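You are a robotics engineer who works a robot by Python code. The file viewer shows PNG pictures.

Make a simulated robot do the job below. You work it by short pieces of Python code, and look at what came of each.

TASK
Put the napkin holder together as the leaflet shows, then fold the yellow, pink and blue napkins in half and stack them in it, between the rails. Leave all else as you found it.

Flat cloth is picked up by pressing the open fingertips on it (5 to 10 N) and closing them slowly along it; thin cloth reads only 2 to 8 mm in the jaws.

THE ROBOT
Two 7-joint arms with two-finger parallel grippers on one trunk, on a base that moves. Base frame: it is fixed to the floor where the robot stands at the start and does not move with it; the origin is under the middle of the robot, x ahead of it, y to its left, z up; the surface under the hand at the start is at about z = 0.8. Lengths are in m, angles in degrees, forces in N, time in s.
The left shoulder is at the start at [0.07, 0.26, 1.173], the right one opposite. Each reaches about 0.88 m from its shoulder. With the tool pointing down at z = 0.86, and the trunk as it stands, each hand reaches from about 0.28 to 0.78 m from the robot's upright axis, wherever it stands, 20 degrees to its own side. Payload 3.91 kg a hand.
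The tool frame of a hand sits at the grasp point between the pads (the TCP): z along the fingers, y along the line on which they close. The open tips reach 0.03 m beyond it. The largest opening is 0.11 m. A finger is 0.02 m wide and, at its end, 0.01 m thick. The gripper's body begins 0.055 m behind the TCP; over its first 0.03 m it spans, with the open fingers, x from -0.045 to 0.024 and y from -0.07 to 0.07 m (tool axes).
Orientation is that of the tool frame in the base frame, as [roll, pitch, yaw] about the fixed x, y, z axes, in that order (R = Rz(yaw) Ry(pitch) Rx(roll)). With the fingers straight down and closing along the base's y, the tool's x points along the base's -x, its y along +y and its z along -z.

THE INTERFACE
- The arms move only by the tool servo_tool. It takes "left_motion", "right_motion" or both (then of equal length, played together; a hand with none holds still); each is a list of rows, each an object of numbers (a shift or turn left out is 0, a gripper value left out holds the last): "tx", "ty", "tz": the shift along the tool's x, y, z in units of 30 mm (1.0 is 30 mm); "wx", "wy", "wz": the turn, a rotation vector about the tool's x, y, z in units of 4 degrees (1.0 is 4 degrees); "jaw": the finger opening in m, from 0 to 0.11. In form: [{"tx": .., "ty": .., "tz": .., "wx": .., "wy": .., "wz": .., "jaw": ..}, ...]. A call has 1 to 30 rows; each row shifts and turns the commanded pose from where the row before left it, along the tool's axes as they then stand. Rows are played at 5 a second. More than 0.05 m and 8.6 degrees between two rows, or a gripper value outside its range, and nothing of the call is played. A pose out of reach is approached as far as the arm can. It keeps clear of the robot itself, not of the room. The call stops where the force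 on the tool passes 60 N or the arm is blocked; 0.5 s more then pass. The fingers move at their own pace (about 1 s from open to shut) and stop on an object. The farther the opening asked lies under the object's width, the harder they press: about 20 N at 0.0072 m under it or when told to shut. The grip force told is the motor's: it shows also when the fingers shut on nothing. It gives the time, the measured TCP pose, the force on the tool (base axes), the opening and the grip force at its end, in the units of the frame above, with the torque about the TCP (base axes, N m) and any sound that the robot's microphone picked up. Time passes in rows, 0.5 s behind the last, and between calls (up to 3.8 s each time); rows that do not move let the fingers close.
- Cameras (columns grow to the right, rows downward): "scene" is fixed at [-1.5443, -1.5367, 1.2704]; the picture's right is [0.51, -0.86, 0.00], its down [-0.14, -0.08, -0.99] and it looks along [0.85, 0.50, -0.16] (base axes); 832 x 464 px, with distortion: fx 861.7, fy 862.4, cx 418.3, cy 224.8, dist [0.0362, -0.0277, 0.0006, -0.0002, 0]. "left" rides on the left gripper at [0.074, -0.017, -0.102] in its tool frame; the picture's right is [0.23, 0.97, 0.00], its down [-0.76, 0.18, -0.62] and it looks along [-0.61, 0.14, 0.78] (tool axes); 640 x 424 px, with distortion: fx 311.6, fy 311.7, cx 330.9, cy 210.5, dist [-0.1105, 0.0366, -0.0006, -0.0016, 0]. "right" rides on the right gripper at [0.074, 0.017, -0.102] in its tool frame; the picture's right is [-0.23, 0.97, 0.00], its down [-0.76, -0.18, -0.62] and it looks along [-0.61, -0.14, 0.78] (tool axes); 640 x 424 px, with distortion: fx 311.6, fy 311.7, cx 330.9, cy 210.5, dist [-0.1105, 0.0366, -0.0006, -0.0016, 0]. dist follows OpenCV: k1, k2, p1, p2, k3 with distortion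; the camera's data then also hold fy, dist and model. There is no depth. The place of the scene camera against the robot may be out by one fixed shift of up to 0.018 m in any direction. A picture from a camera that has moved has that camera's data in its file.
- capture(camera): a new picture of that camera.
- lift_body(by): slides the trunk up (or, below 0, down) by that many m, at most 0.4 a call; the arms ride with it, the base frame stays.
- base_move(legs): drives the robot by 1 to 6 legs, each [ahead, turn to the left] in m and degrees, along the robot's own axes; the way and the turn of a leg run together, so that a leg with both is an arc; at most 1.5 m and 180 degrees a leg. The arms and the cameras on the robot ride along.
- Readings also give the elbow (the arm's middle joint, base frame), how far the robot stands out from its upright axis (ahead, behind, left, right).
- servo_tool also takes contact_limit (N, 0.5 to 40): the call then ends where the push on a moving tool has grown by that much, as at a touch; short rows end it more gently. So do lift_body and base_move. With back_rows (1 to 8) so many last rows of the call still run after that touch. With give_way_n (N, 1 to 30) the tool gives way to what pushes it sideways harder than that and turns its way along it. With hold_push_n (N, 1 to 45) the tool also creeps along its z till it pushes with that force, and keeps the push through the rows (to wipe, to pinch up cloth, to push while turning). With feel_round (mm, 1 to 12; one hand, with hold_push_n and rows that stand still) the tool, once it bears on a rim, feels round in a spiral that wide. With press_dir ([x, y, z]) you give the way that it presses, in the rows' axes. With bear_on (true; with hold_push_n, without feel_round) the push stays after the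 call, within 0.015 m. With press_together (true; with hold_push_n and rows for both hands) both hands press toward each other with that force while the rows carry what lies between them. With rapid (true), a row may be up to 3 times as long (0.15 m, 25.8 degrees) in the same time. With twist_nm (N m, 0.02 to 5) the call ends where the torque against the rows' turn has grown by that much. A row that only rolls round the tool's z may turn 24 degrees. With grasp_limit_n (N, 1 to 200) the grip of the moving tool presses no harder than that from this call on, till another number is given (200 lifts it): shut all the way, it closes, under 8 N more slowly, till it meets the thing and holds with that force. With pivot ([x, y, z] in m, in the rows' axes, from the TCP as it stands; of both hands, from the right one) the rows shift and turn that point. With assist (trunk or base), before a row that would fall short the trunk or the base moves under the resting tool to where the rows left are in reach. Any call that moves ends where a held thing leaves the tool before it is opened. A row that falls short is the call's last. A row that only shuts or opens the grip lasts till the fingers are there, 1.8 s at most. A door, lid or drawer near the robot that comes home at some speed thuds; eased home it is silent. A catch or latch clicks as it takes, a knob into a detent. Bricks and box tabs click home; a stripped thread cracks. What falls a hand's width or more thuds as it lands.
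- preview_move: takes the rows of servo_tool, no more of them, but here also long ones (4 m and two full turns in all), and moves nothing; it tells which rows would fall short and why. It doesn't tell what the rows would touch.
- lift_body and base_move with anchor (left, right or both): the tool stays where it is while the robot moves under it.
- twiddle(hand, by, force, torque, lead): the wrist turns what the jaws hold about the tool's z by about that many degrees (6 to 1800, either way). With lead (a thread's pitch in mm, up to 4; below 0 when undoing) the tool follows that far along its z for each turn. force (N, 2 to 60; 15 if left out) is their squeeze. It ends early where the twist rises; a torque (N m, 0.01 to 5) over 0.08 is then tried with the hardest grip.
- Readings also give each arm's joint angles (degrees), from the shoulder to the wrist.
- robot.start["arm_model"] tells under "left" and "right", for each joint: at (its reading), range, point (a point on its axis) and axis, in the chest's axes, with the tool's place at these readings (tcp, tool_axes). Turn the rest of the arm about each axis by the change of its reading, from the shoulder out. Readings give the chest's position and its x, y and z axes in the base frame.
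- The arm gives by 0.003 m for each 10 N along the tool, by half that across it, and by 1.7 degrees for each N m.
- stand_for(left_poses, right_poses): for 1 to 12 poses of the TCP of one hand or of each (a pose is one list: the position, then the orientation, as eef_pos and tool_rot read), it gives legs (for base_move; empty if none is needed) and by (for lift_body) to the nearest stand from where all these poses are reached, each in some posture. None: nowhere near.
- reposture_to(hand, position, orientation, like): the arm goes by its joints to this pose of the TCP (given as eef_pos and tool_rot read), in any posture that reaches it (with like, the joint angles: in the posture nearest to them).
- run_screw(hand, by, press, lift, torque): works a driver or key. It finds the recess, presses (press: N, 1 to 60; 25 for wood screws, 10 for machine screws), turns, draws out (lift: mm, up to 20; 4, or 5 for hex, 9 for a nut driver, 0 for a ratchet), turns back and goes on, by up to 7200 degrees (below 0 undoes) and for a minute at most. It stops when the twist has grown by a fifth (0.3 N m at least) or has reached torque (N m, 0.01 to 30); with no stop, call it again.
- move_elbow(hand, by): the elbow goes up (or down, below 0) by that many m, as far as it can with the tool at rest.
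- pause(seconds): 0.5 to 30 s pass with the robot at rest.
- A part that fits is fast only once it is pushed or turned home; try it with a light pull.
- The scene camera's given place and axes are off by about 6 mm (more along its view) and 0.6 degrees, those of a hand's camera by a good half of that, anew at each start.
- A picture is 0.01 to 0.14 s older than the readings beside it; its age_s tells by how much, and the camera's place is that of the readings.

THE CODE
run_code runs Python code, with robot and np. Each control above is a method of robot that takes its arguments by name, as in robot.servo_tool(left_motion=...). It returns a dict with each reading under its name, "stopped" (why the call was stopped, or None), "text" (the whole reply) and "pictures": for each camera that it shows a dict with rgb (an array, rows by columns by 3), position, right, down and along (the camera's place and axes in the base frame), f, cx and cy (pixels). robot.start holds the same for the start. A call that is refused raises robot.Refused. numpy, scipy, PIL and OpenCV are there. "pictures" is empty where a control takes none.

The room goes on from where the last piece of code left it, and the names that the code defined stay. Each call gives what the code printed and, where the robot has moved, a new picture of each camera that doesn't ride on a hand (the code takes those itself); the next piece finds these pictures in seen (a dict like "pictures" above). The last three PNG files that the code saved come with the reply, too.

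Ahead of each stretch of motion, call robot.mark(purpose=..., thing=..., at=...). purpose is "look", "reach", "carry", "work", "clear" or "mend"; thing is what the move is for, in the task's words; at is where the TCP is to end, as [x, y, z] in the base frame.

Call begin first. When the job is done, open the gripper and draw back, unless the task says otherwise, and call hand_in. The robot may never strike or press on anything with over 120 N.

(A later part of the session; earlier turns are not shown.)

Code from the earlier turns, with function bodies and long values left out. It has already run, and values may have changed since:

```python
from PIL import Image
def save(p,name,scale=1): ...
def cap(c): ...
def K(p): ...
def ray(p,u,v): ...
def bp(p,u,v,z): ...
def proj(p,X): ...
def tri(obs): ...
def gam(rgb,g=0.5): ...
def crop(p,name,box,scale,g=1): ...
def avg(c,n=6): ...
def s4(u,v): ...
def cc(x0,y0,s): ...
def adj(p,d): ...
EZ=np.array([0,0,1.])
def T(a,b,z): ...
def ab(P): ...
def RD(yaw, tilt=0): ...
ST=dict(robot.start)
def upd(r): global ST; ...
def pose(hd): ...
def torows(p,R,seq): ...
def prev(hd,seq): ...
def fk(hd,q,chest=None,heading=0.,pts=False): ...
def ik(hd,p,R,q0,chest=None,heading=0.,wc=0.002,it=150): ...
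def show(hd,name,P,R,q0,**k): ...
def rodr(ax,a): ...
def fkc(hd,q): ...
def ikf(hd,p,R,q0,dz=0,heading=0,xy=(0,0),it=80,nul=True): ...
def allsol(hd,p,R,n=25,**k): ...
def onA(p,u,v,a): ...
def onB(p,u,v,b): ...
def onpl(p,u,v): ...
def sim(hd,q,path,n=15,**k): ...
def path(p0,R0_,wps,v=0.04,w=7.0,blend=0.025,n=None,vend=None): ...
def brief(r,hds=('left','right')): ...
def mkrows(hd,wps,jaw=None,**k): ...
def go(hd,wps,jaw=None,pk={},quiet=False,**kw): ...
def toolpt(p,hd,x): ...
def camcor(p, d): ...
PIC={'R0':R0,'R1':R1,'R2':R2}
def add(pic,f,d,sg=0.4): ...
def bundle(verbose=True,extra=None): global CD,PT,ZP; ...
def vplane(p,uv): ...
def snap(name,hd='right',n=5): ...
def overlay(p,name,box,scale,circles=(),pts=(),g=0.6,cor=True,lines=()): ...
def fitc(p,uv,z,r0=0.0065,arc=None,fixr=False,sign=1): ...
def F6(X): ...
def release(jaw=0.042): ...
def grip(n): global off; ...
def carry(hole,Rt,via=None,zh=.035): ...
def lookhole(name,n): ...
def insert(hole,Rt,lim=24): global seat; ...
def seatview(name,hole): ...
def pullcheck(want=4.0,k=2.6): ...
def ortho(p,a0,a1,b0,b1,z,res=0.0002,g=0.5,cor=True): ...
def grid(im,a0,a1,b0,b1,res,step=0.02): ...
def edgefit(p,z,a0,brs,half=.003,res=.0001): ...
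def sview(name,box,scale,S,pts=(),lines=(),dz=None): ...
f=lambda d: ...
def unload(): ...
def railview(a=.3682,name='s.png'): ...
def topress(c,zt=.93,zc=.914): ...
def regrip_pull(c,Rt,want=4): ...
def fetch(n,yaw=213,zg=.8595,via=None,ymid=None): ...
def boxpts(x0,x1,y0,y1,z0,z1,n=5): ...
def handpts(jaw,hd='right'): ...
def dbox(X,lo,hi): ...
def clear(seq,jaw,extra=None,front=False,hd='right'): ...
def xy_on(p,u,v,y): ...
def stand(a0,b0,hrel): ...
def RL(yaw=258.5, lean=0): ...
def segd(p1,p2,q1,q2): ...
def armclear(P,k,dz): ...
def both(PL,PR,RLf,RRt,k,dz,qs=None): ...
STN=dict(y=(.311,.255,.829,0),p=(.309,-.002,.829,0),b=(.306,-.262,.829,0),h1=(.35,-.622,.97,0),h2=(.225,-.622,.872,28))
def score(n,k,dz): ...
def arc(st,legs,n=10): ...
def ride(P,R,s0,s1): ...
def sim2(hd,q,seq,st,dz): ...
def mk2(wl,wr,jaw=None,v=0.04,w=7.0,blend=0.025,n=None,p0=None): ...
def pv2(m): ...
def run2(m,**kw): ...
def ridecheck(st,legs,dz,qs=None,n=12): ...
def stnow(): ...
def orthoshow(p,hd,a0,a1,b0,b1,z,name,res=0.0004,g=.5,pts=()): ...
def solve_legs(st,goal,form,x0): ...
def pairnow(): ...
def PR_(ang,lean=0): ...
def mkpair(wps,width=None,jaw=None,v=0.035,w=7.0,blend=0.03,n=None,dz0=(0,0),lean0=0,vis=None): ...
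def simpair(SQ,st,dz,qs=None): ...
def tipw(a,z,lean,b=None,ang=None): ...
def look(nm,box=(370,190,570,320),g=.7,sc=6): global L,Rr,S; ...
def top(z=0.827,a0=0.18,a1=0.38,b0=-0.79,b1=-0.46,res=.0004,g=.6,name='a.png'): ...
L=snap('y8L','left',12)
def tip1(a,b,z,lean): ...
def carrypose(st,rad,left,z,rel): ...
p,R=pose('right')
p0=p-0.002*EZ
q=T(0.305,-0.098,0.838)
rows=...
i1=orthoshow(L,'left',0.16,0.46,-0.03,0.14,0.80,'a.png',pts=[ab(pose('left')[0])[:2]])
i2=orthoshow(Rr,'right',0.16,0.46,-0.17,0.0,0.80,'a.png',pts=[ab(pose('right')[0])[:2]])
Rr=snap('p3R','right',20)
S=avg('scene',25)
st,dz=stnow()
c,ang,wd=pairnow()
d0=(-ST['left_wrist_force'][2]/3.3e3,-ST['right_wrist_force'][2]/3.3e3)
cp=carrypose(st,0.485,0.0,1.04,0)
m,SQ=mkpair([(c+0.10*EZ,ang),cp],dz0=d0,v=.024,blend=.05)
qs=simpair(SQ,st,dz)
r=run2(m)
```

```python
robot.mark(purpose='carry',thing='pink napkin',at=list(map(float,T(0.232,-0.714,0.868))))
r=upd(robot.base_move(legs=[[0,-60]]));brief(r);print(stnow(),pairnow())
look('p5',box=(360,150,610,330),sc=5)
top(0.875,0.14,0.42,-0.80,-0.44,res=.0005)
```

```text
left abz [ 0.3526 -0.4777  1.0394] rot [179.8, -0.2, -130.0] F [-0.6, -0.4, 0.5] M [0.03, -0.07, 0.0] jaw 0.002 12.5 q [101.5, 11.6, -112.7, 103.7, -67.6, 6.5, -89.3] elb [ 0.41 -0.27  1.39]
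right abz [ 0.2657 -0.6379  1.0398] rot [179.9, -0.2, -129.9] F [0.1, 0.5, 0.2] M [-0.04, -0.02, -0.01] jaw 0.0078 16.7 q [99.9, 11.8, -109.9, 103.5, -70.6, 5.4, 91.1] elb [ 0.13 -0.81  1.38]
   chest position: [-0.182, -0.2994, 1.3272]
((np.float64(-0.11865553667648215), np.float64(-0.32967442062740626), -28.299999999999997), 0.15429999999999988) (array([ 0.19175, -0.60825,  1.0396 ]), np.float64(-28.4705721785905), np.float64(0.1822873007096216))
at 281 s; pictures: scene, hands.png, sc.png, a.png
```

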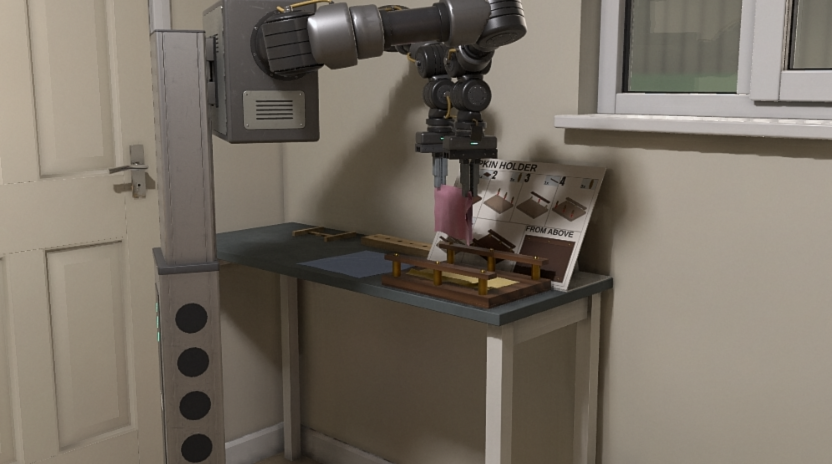

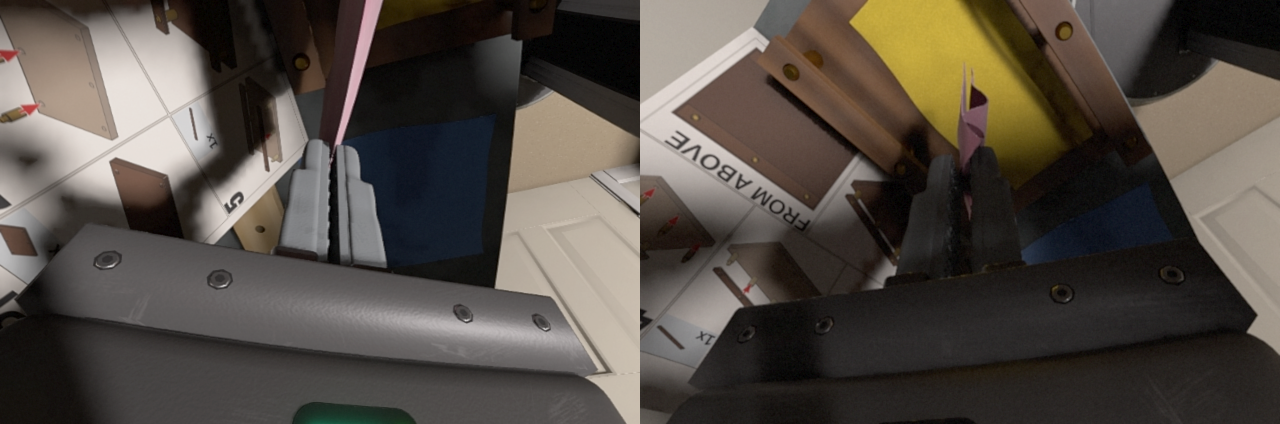

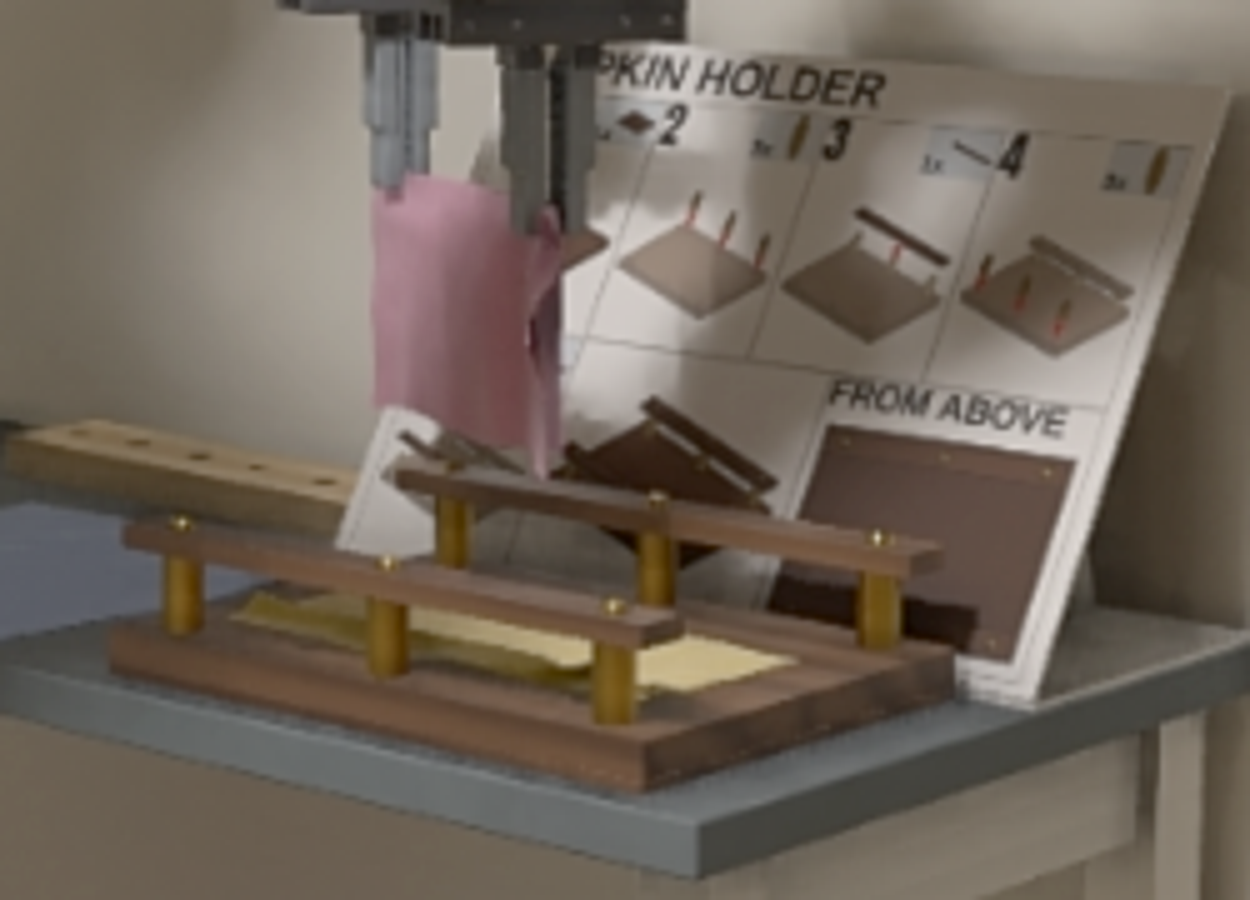

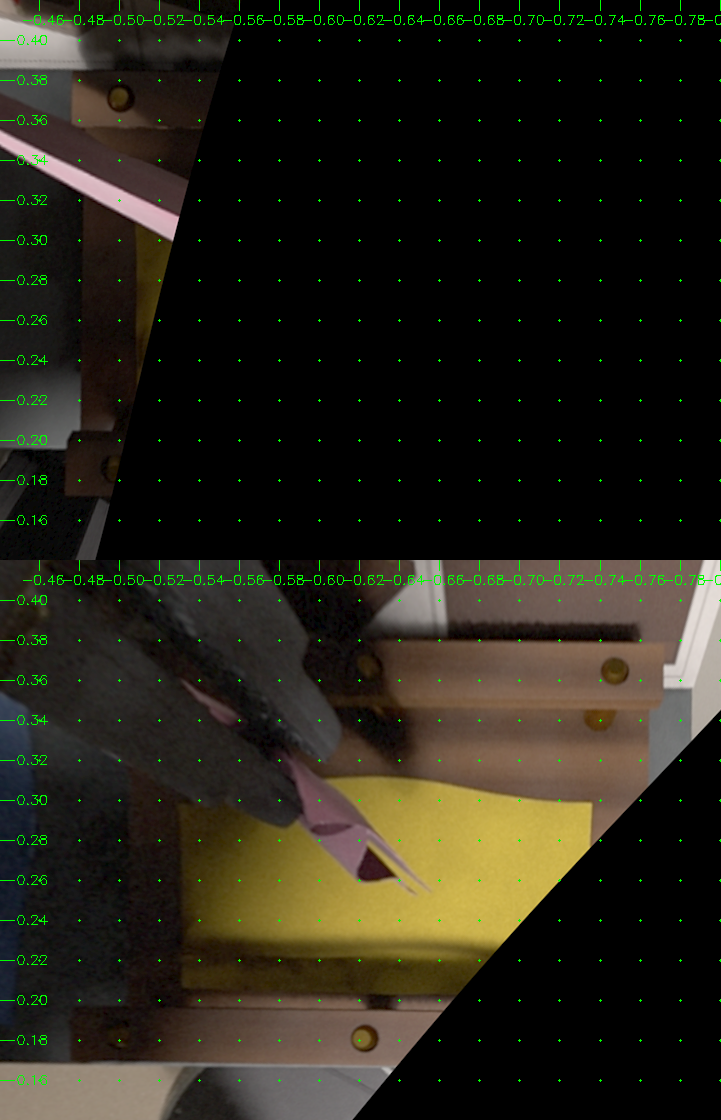

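```python
st,dz=stnow();HB=-0.622
W1=[tipw(0.316,1.002,2,ang=-5),tipw(0.325,0.952,8)]
m1,SQ1=mkpair(W1,v=.022,w=5,blend=.02)
def chain(m1,SQ1,wps,lean0,**k):
    """second stretch that starts where the first ends"""
    keep={x:ST[x] for x in('left_eef_pos','left_tool_rot','right_eef_pos','right_tool_rot')}
    for hd in SQ1: ST[hd+'_eef_pos']=list(SQ1[hd][-1][0]);ST[hd+'_tool_rot']=list(SQ1[hd][-1][1].as_euler('xyz',degrees=True))
    try: m2,SQ2=mkpair(wps,lean0=lean0,**k)
    finally: ST.update(keep)
    return {k_:m1[k_]+m2[k_] for k_ in m1},{hd:SQ1[hd]+SQ2[hd] for hd in SQ1}
W2=[tipw(0.323,0.933,9),tipw(0.288,0.906,11),tipw(0.256,0.876,13),tipw(0.235,0.842,13)]
m,SQ=chain(m1,SQ1,W2,8,v=.011,w=5,blend=.015)
print(len(m['left_motion']),pv2(m));qs=simpair(SQ,st,dz)
for hd in SQ:print(clear(SQ[hd],.008,front=True,hd=hd),clear(SQ[hd][-1:],.02,front=True,hd=hd)['frontrail'])
r=run2(m);look('p6');top(0.831)
```

```text
26 every row is in reach
  left [  80.  -13. -122.   93.  -70.  -20.  -43.] err 0.0 mg 10 chest 0.051 elbow max a,b [ 0.416 -0.268] end [ 0.32 -0.4   1.25]
  right [  83.   25. -124.  103.  -45.  -23.   45.] err 0.0 mg 14 chest 0.125 elbow max a,b [ 0.124 -0.812] end [ 0.06 -0.88  1.27]
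{'leaflet': 0.117, 'wall': 0.1706, 'side': 0.8275, 'backrail': 0.0564, 'base': 0.0149, 'table': 0.0409, 'frontrail': 0.0134} 0.0076
{'leaflet': 0.1254, 'wall': 0.2231, 'side': 0.9894, 'backrail': 0.0574, 'base': 0.0149, 'table': 0.0409, 'frontrail': 0.0118} 0.006
left abz [ 0.2279 -0.5313  0.8724] rot [-166.9, 0.0, -101.9] F [-0.4, -0.1, 0.8] M [0.01, -0.02, -0.01] jaw 0.002 12.9 q [79.7, -13.3, -121.6, 93.2, -71.1, -20.8, -43.1] elb [ 0.32 -0.4   1.25]
right abz [ 0.2264 -0.7134  0.8728] rot [-166.8, 0.0, -101.9] F [-0.2, -0.1, 0.0] M [0.02, -0.05, 0.01] jaw 0.0078 16.3 q [83.0, 25.1, -124.0, 103.7, -45.6, -24.0, 45.2] elb [ 0.06 -0.88  1.27]
   left joints allow a turn about the tool's z of: [130.0, -220.0]
   right joints allow a turn about the tool's z of: [140.0, -220.0]
   chest position: [-0.1828, -0.3004, 1.3283]
at 287 s; pictures: scene, hands.png, sc.png, a.png
```

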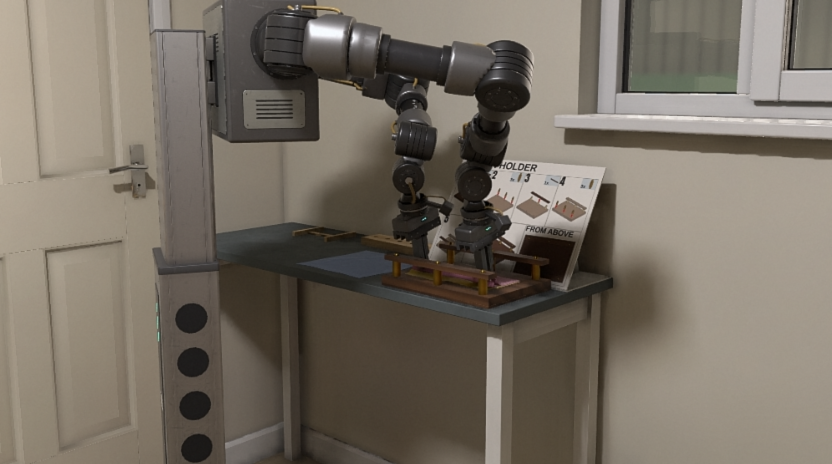

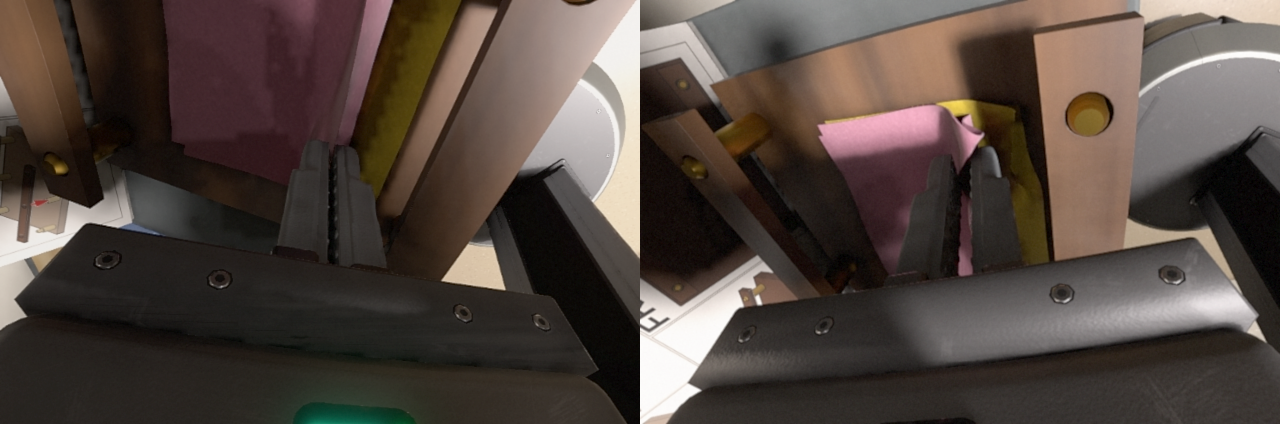

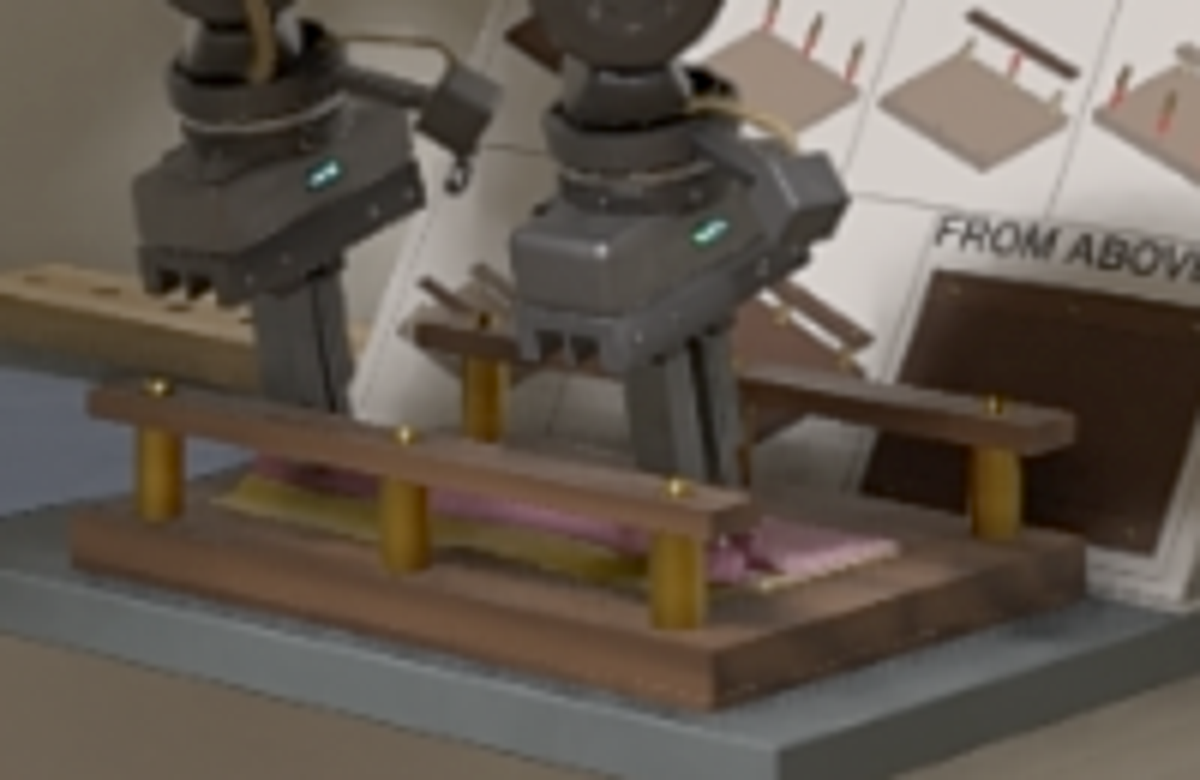

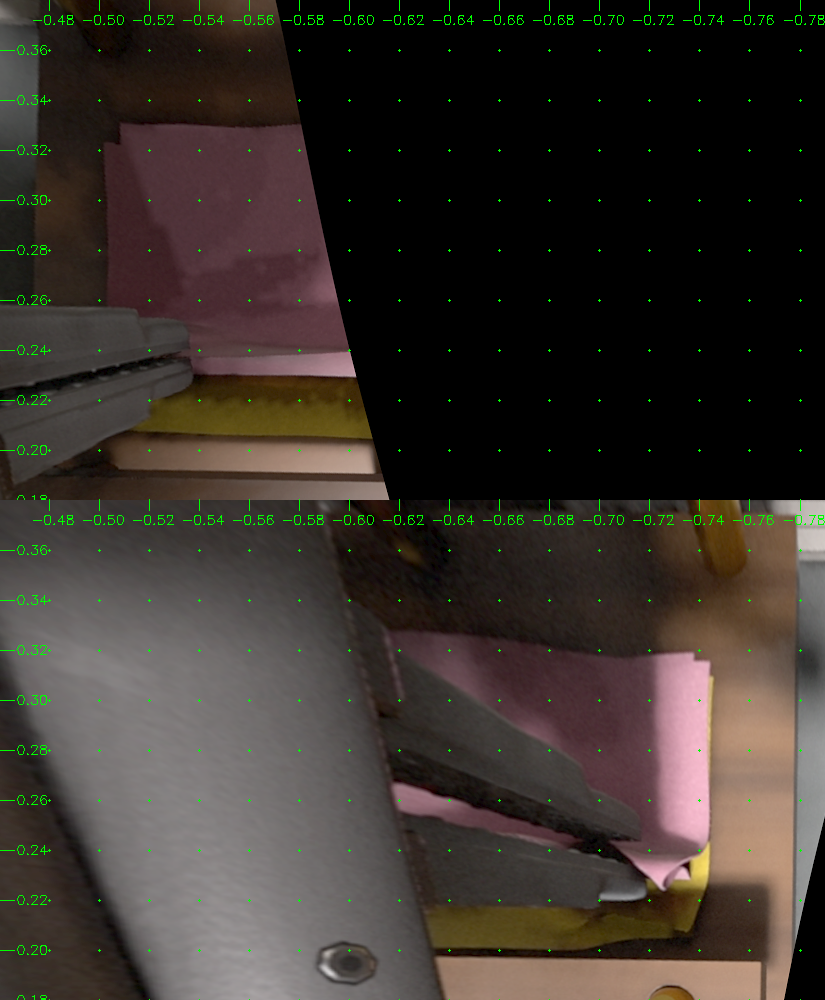

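```python
m,SQ=mkpair([tipw(0.234,0.866,9),tipw(0.25,0.91,2)],v=.012,w=5,blend=.015,lean0=13)
n=len(m['left_motion']);js=[0.02]*(n-3)+[0.03,0.04,0.042]
for k_ in m: m[k_]=[dict(jaw=0.02)]+[dict(r_,jaw=j) for r_,j in zip(m[k_],js)]
for hd in SQ:print([clear([s_],j,front=True,hd=hd)['frontrail'] for s_,j in zip(SQ[hd],js)])
robot.mark(purpose='clear',thing='pink napkin',at=list(map(float,SQ['right'][-1][0])))
r=run2(m);look('p7',box=(400,245,530,300),sc=10);top(0.831)
```

```text
[0.0068, 0.0073, 0.0113, 0.0208, 0.0249, 0.031, 0.035, 0.0386, 0.0406]
[0.0053, 0.0058, 0.0104, 0.0194, 0.0234, 0.0296, 0.0339, 0.0377, 0.0397]
left abz [ 0.2505 -0.531   0.9404] rot [-178.2, 0.0, -101.9] F [-0.5, -0.1, 0.4] M [0.0, -0.08, -0.01] jaw 0.0418 0.2 q [88.3, -3.9, -113.0, 99.1, -68.8, -6.6, -49.9] elb [ 0.37 -0.36  1.3 ]
right abz [ 0.2485 -0.7133  0.9409] rot [-177.9, -0.1, -101.9] F [-0.1, 0.3, 0.2] M [-0.05, -0.03, -0.01] jaw 0.0428 0.0 q [93.3, 19.4, -121.3, 99.9, -58.5, -3.6, 51.3] elb [ 0.1  -0.85  1.33]
   left joints allow a turn about the tool's z of: [130.0, -220.0]
   right joints allow a turn about the tool's z of: [130.0, -230.0]
   chest position: [-0.1828, -0.3004, 1.3214]
at 290 s; pictures: scene, hands.png, sc.png, a.png
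```

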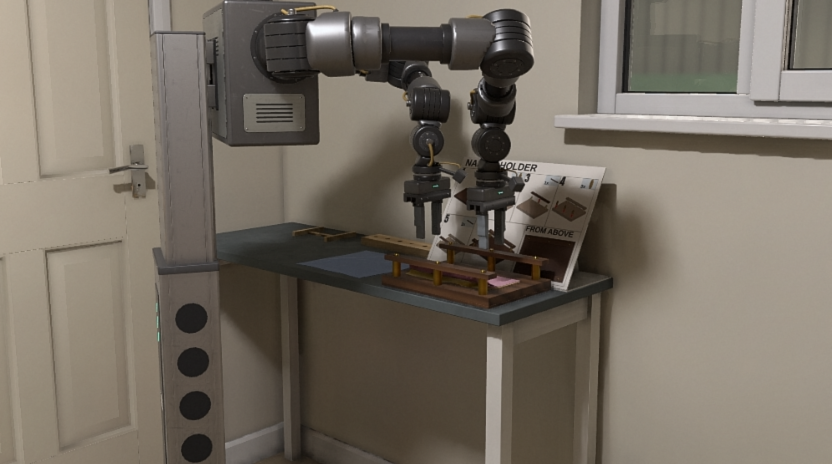

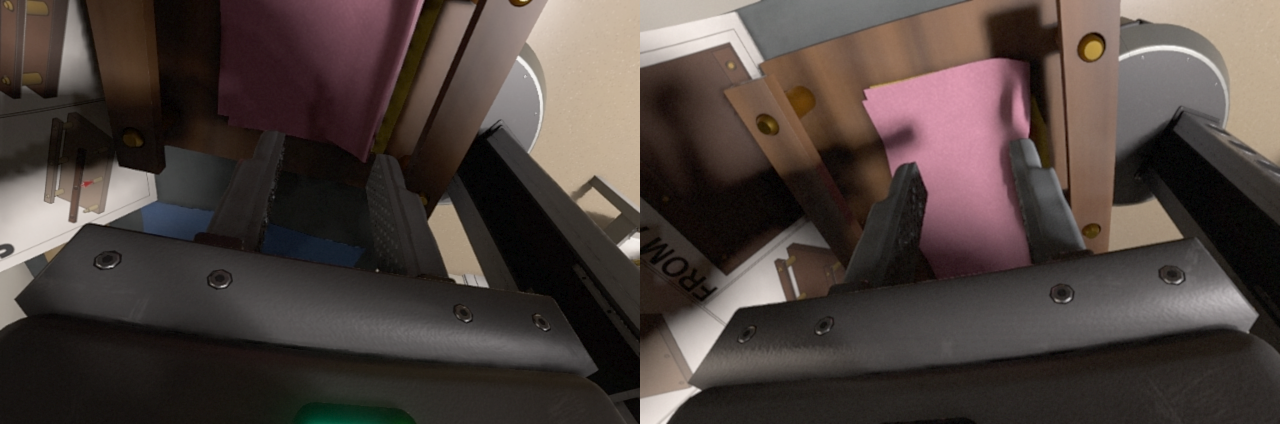

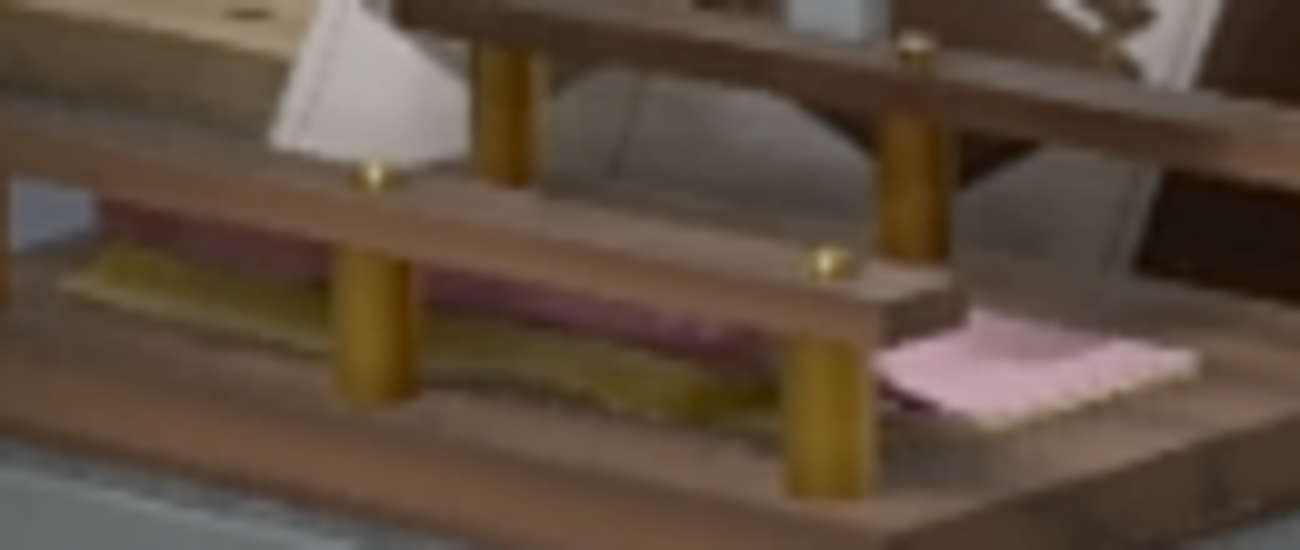

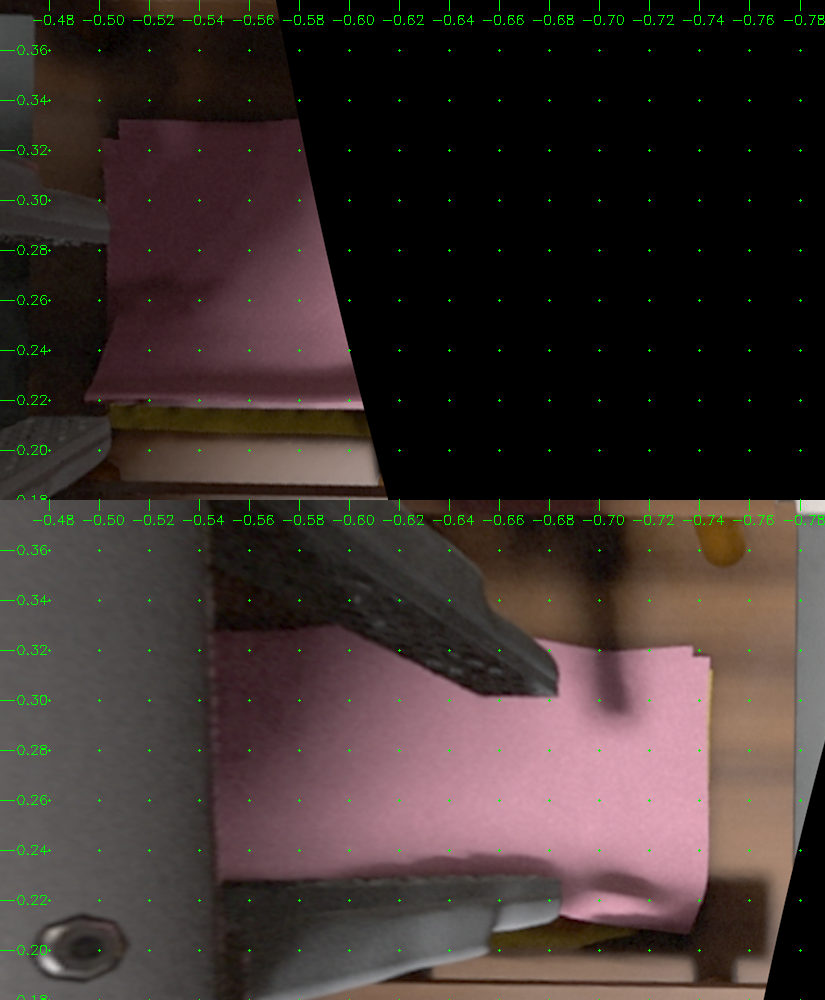

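```python
def smooth(thing,z0,width=0.165,lean0=2):
    W=[tipw(0.256,z0+.036,-3),tipw(0.249,z0+.019,-6),tipw(0.232,z0+.009,-6),tipw(0.221,z0+.004,-6)]
    m,SQ=mkpair(W,width=width,v=.010,w=4,blend=.012,lean0=lean0,jaw=0.002)
    print(len(m['left_motion']),pv2(m))
    for hd in SQ:print(clear(SQ[hd][4:],.004,front=True,hd=hd))
    robot.mark(purpose='work',thing=thing,at=list(map(float,SQ['right'][-1][0]-.006*EZ)))
    return run2(m)
r=smooth('pink napkin',0.834)
look('p8',box=(400,245,530,300),sc=10);top(0.833)
```

```text
12 every row is in reach
{'leaflet': 0.13, 'wall': 0.2727, 'side': 0.9091, 'backrail': 0.0603, 'base': 0.0127, 'table': 0.0387, 'frontrail': 0.0095}
{'leaflet': 0.1316, 'wall': 0.2744, 'side': 1.079, 'backrail': 0.0614, 'base': 0.0127, 'table': 0.0387, 'frontrail': 0.008}
left abz [ 0.2244 -0.5394  0.8686] rot [174.2, 0.3, -102.1] F [-0.4, -0.2, 0.4] M [0.03, -0.05, -0.01] jaw 0.0 14.3 q [78.8, -5.0, -115.7, 88.7, -62.3, -5.5, -59.0] elb [ 0.36 -0.36  1.24]
right abz [ 0.2233 -0.7046  0.8687] rot [173.7, 0.2, -101.9] F [0.2, 0.3, 0.4] M [-0.04, 0.0, 0.0] jaw 0.0 15.4 q [84.8, 15.3, -123.8, 90.5, -59.0, -0.5, 47.6] elb [ 0.11 -0.83  1.27]
   left joints allow a turn about the tool's z of: [130.0, -240.0]
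   right joints allow a turn about the tool's z of: [130.0, -230.0]
   chest position: [-0.1827, -0.3004, 1.3214]
at 293 s; pictures: scene, hands.png, sc.png, a.png
```

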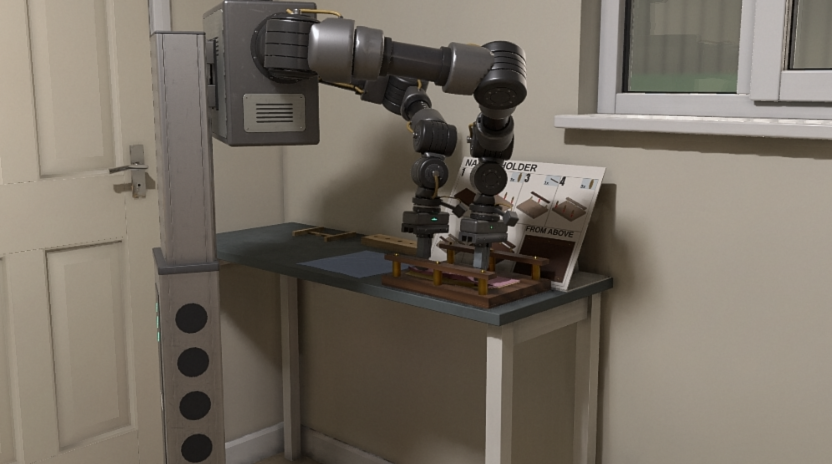

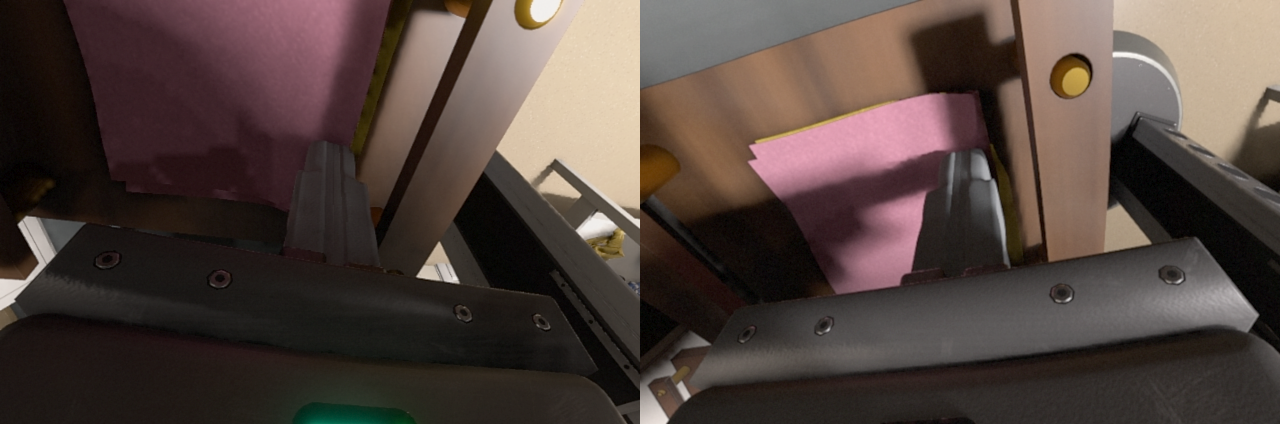

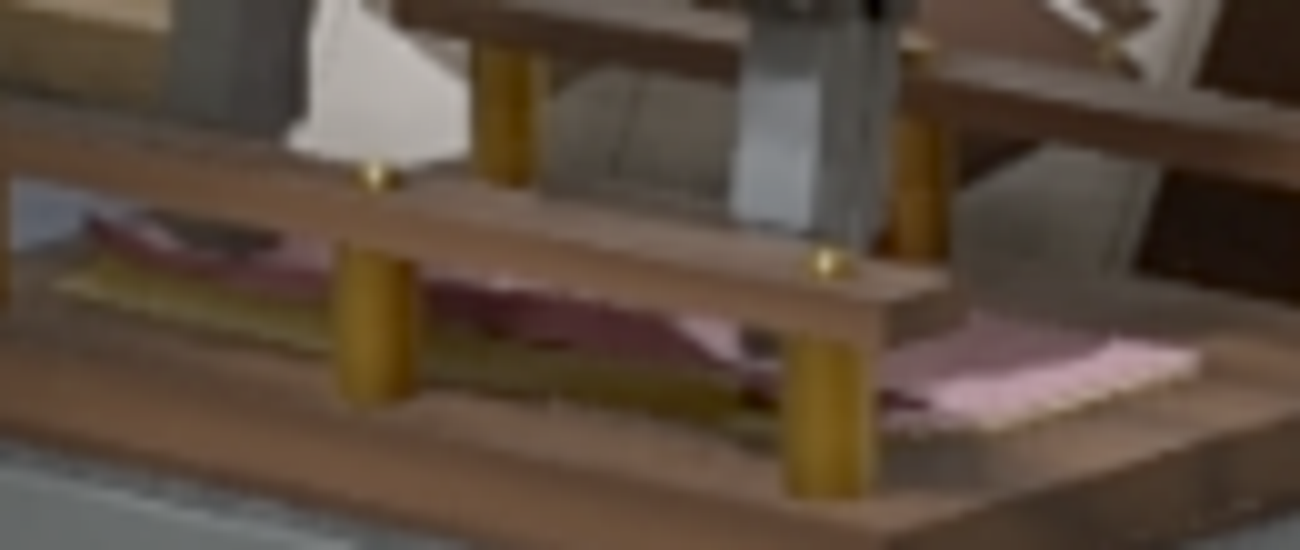

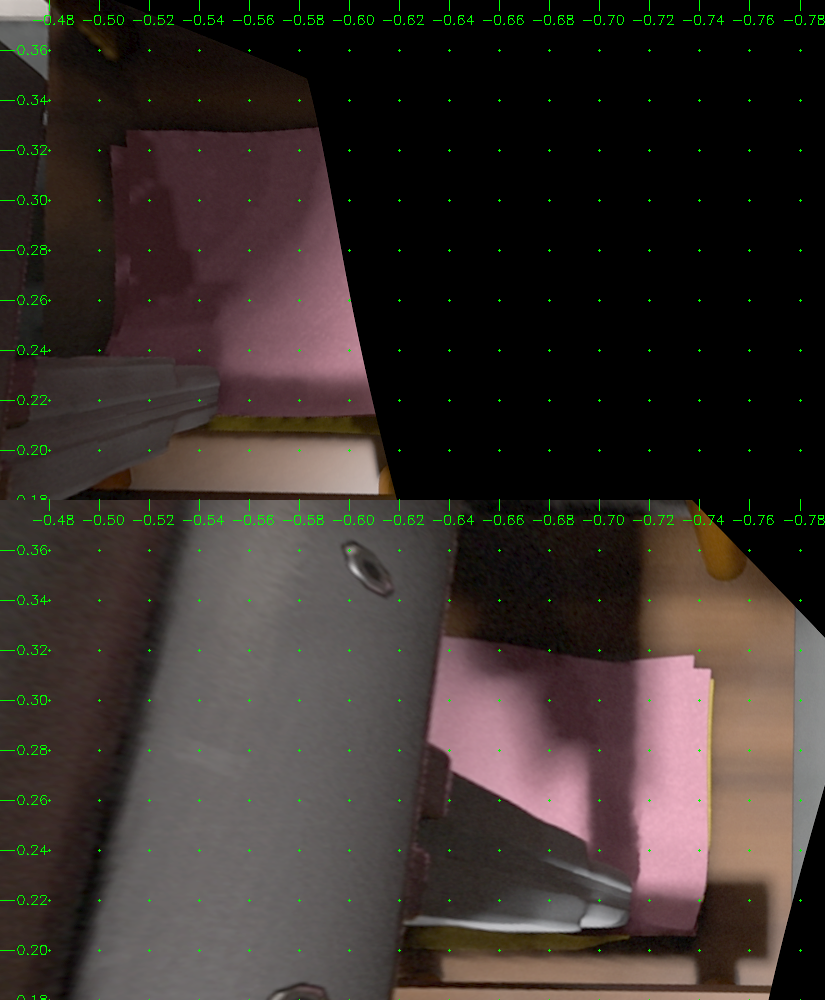

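```python
rows=[dict(tx=0.0)]*7
r=upd(robot.servo_tool(left_motion=rows,right_motion=rows,hold_push_n=4));brief(r)
S=avg('scene',10);crop(S,'b.png',(400,245,530,300),10,g=.7)
d0=(-ST['left_wrist_force'][2]/3.3e3,-ST['right_wrist_force'][2]/3.3e3)
m,SQ=mkpair([tipw(0.224,0.87,-5),tipw(0.258,0.915,0)],width=0.175,v=.018,w=5,blend=.02,lean0=-6,dz0=d0)
n=len(m['left_motion'])
for k_ in m:
    for r_ in m[k_][-3:]: r_['jaw']=0.044
robot.mark(purpose='clear',thing='pink napkin',at=list(map(float,SQ['right'][-1][0])))
r=run2(m);look('p9',box=(400,245,530,300),sc=10);top(0.833)
```

```text
left abz [ 0.2238 -0.539   0.8617] rot [174.2, 0.2, -102.1] F [-0.6, -0.3, 0.6] M [0.04, -0.08, -0.01] jaw 0.0 14.1 q [78.1, -5.1, -116.2, 87.8, -61.8, -5.8, -59.7] elb [ 0.36 -0.36  1.23]
right abz [ 0.2223 -0.7043  0.8601] rot [173.6, 0.3, -101.9] F [0.0, 0.2, 0.8] M [-0.04, -0.03, 0.0] jaw 0.0 15.4 q [83.8, 15.0, -124.0, 89.5, -58.5, -0.9, 47.0] elb [ 0.11 -0.83  1.26]
   left joints allow a turn about the tool's z of: [130.0, -240.0]
   right joints allow a turn about the tool's z of: [130.0, -230.0]
   chest position: [-0.1828, -0.3003, 1.3213]
left abz [ 0.2594 -0.5347  0.9462] rot [179.8, -0.1, -102.0] F [-0.3, -0.1, -0.2] M [0.01, -0.07, 0.0] jaw 0.0435 0.1 q [88.3, -2.3, -111.4, 97.3, -68.8, -4.2, -53.3] elb [ 0.38 -0.35  1.3 ]
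right abz [ 0.2566 -0.7092  0.9472] rot [-179.9, -0.3, -102.2] F [0.0, 0.3, 0.1] M [-0.04, -0.02, -0.01] jaw 0.0435 0.0 q [92.7, 18.0, -118.6, 97.0, -62.3, -1.0, 50.8] elb [ 0.1  -0.85  1.32]
   left joints allow a turn about the tool's z of: [130.0, -230.0]
   right joints allow a turn about the tool's z of: [120.0, -230.0]
   chest position: [-0.1824, -0.3001, 1.3213]
at 297 s; pictures: scene, hands.png, sc.png, a.png
```

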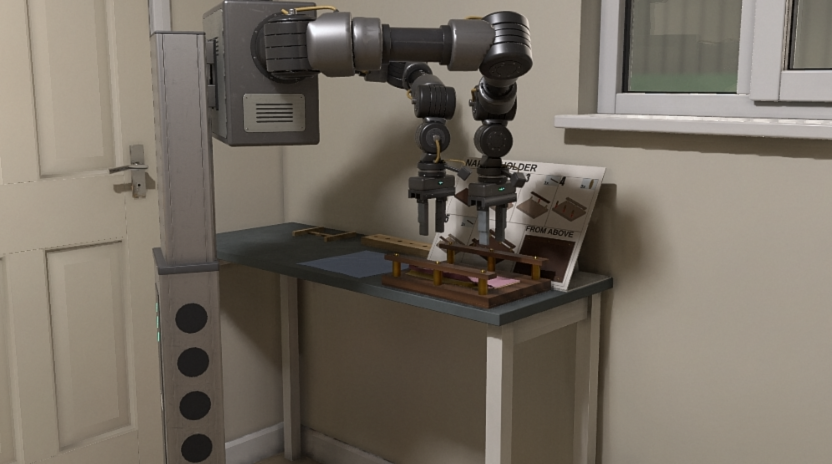

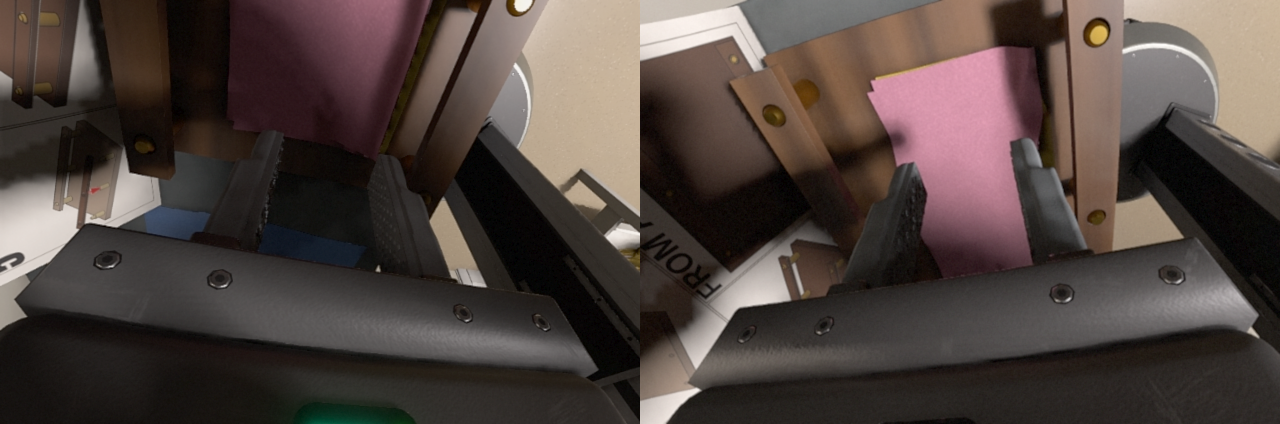

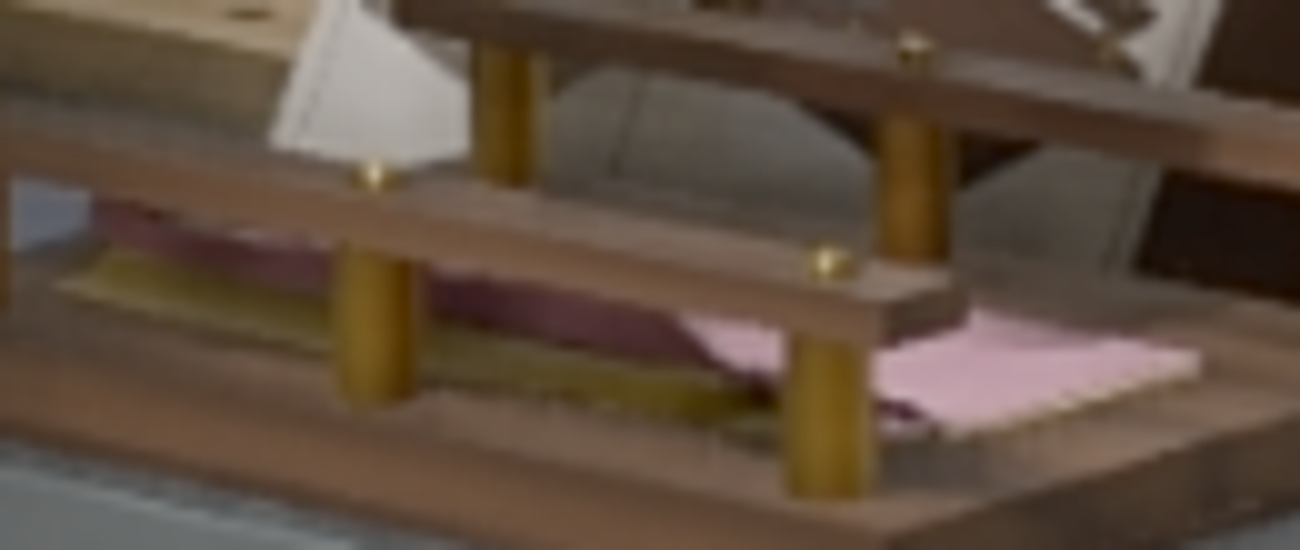

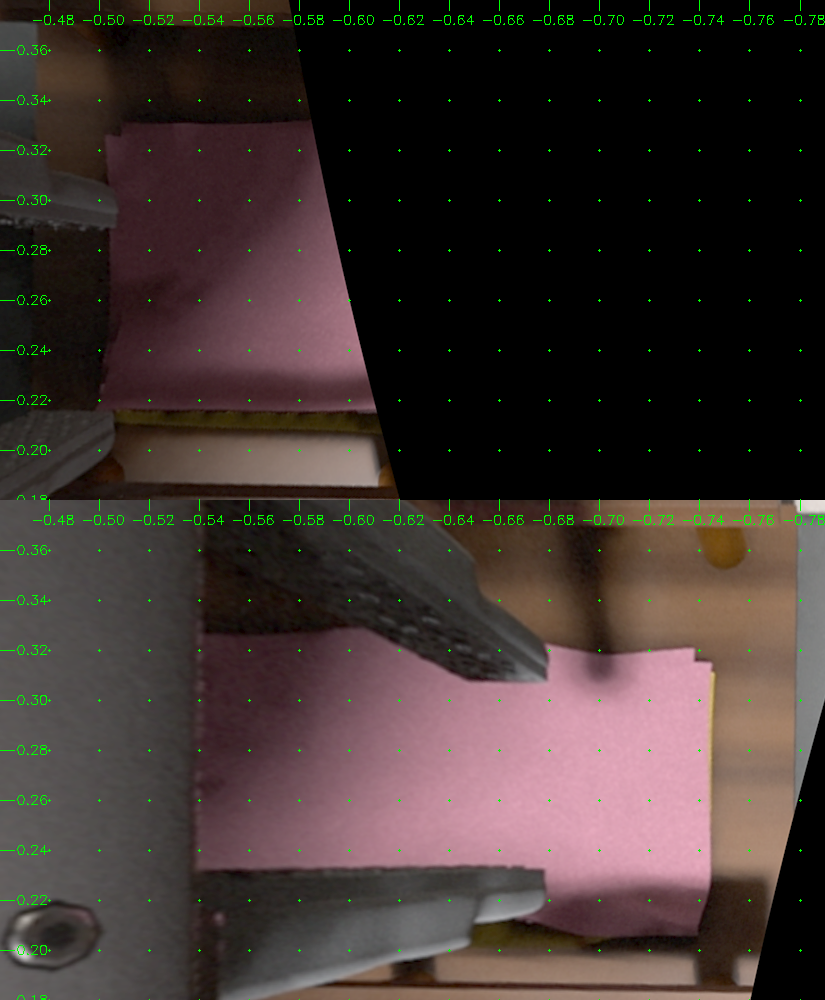

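```python
st,dz=stnow();print(st,dz)
STN.update(k0=(0.225,-0.622,1.04,0),k1=(0.225,-0.622,0.98,-8),k2=(0.318,-0.622,0.872,-13),k3=(0.30,-0.622,0.95,0))
for h in(-28,-22,-16,-10,-4,2,8):
    k=stand(st[0],st[1],h);print(h,{n:round(score(n,k,dz)[0]) for n in('b','b2','k0','k1','k2','k3')})
i1=orthoshow(PIC['p5L'],'left',0.15,0.47,-0.42,-0.10,0.80,'a.png',res=.0005,g=.5)
i2=orthoshow(PIC['p0R'],'right',0.15,0.47,-0.42,-0.10,0.80,'a.png',res=.0005,g=.5)
Image.fromarray(np.hstack([i1,i2])).save('a.png')
```

```text
(np.float64(-0.11890794900423846), np.float64(-0.3304401150944077), -28.299999999999997) 0.14839999999999987
-28 {'b': -99, 'b2': -99, 'k0': 17, 'k1': 20, 'k2': 18, 'k3': 21}
-22 {'b': 0, 'b2': 0, 'k0': 11, 'k1': 14, 'k2': 16, 'k3': 15}
-16 {'b': 4, 'b2': 6, 'k0': 5, 'k1': 7, 'k2': 6, 'k3': 8}
-10 {'b': 11, 'b2': 12, 'k0': 0, 'k1': 1, 'k2': -99, 'k3': 0}
-4 {'b': 17, 'b2': 18, 'k0': -99, 'k1': -99, 'k2': -99, 'k3': -99}
2 {'b': 24, 'b2': 24, 'k0': -99, 'k1': -99, 'k2': -99, 'k3': -99}
8 {'b': 25, 'b2': 25, 'k0': -99, 'k1': -99, 'k2': -99, 'k3': -99}
at 297 s; pictures: a.png
```

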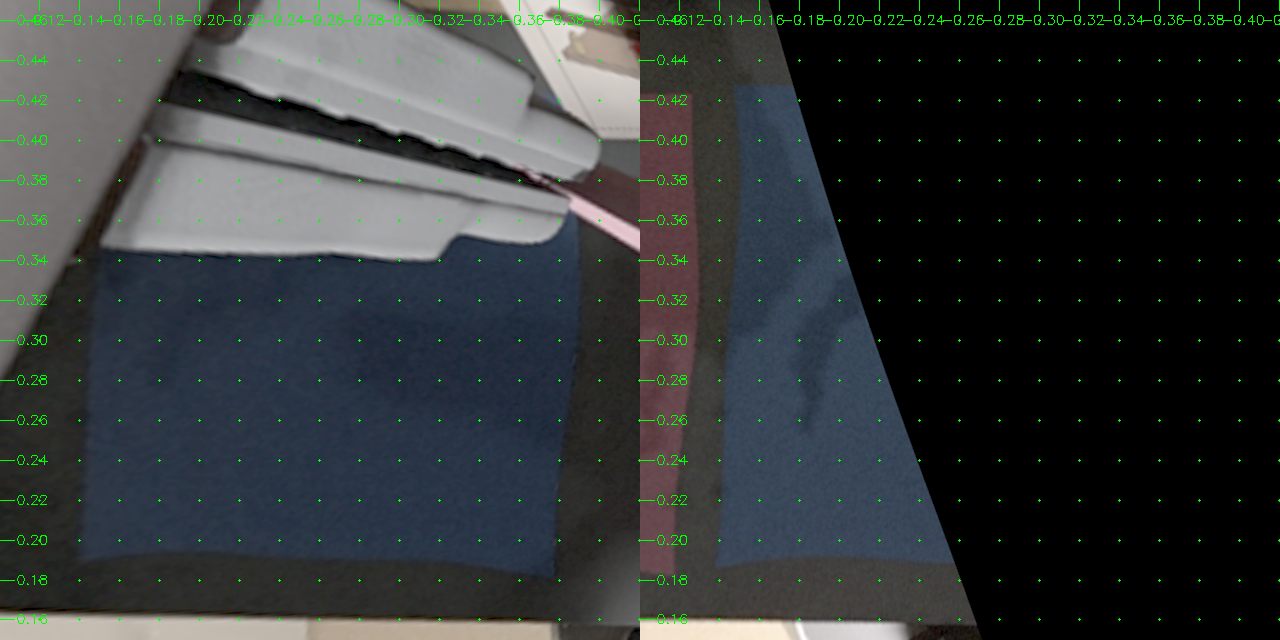

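```python
rc=ridecheck(st,[(0,27)],dz);print(rc)
assert rc[0]['leaf']>0.025
robot.mark(purpose='reach',thing='blue napkin',at=list(map(float,T(0.301,-0.358,0.831))))
r=upd(robot.base_move(legs=[[0,27]]));brief(r);st,dz=stnow();print(st,dz)
look('b0',box=(270,170,570,330),sc=4);top(0.80,0.15,0.47,-0.43,-0.09,res=.0005)
cB=(0.304,-0.266);aB=-2.5
m,SQ=mkpair([(T(0.31,-0.29,0.935),0),(T(*cB,0.88),aB),(T(*cB,0.836),aB)],width=0.184,v=.026,blend=.04,jaw=0.044)
print(len(m['left_motion']),pv2(m));qs=simpair(SQ,st,dz)
for hd in SQ:print(clear(SQ[hd],.044,front=True,hd=hd))
```

```text
({'side': 0.447, 'wall': 0.145, 'leaf': 0.034, 'base': 0.23, 'sill': 0.108, 'chesttable': 9.0}, array([-0.119, -0.33 , -1.3  ]))
left abz [ 0.3108 -0.3459  0.946 ] rot [179.9, 0.0, -75.8] F [-0.3, -0.4, 0.5] M [0.06, -0.05, -0.01] jaw 0.0435 0.0 q [88.3, -2.5, -111.5, 97.2, -69.0, -4.3, -53.2] elb [ 0.33 -0.13  1.3 ]
right abz [ 0.3857 -0.5039  0.9469] rot [-179.9, -0.3, -76.0] F [-0.3, 0.2, 0.5] M [-0.02, -0.05, -0.01] jaw 0.0435 0.1 q [93.4, 17.6, -120.0, 97.0, -61.0, -0.5, 51.1] elb [ 0.31 -0.69  1.33]
   chest position: [-0.1822, -0.2993, 1.3216]
(np.float64(-0.11887145841084802), np.float64(-0.3296163017438276), -1.9000000000000004) 0.14870000000000005
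12 every row is in reach
  left [  79.   19. -124.  103.  -55.  -18. -100.] err 0.0 mg 15 chest 0.088 elbow max a,b [0.339 0.02 ] end [0.32 0.02 1.24]
  right [  76.   -2. -119.   88.  -61.  -13.   91.] err 0.0 mg 17 chest 0.082 elbow max a,b [ 0.321 -0.561] end [ 0.31 -0.56  1.22]
{'leaflet': 0.1161, 'wall': 0.2079, 'side': 0.5461, 'backrail': 0.1336, 'base': 0.1399, 'table': 0.007, 'frontrail': 0.1452}
{'leaflet': 0.0432, 'wall': 0.1489, 'side': 0.7297, 'backrail': 0.0362, 'base': 0.0863, 'table': 0.007, 'frontrail': 0.0696}
at 299 s; pictures: scene, hands.png, sc.png, a.png
```

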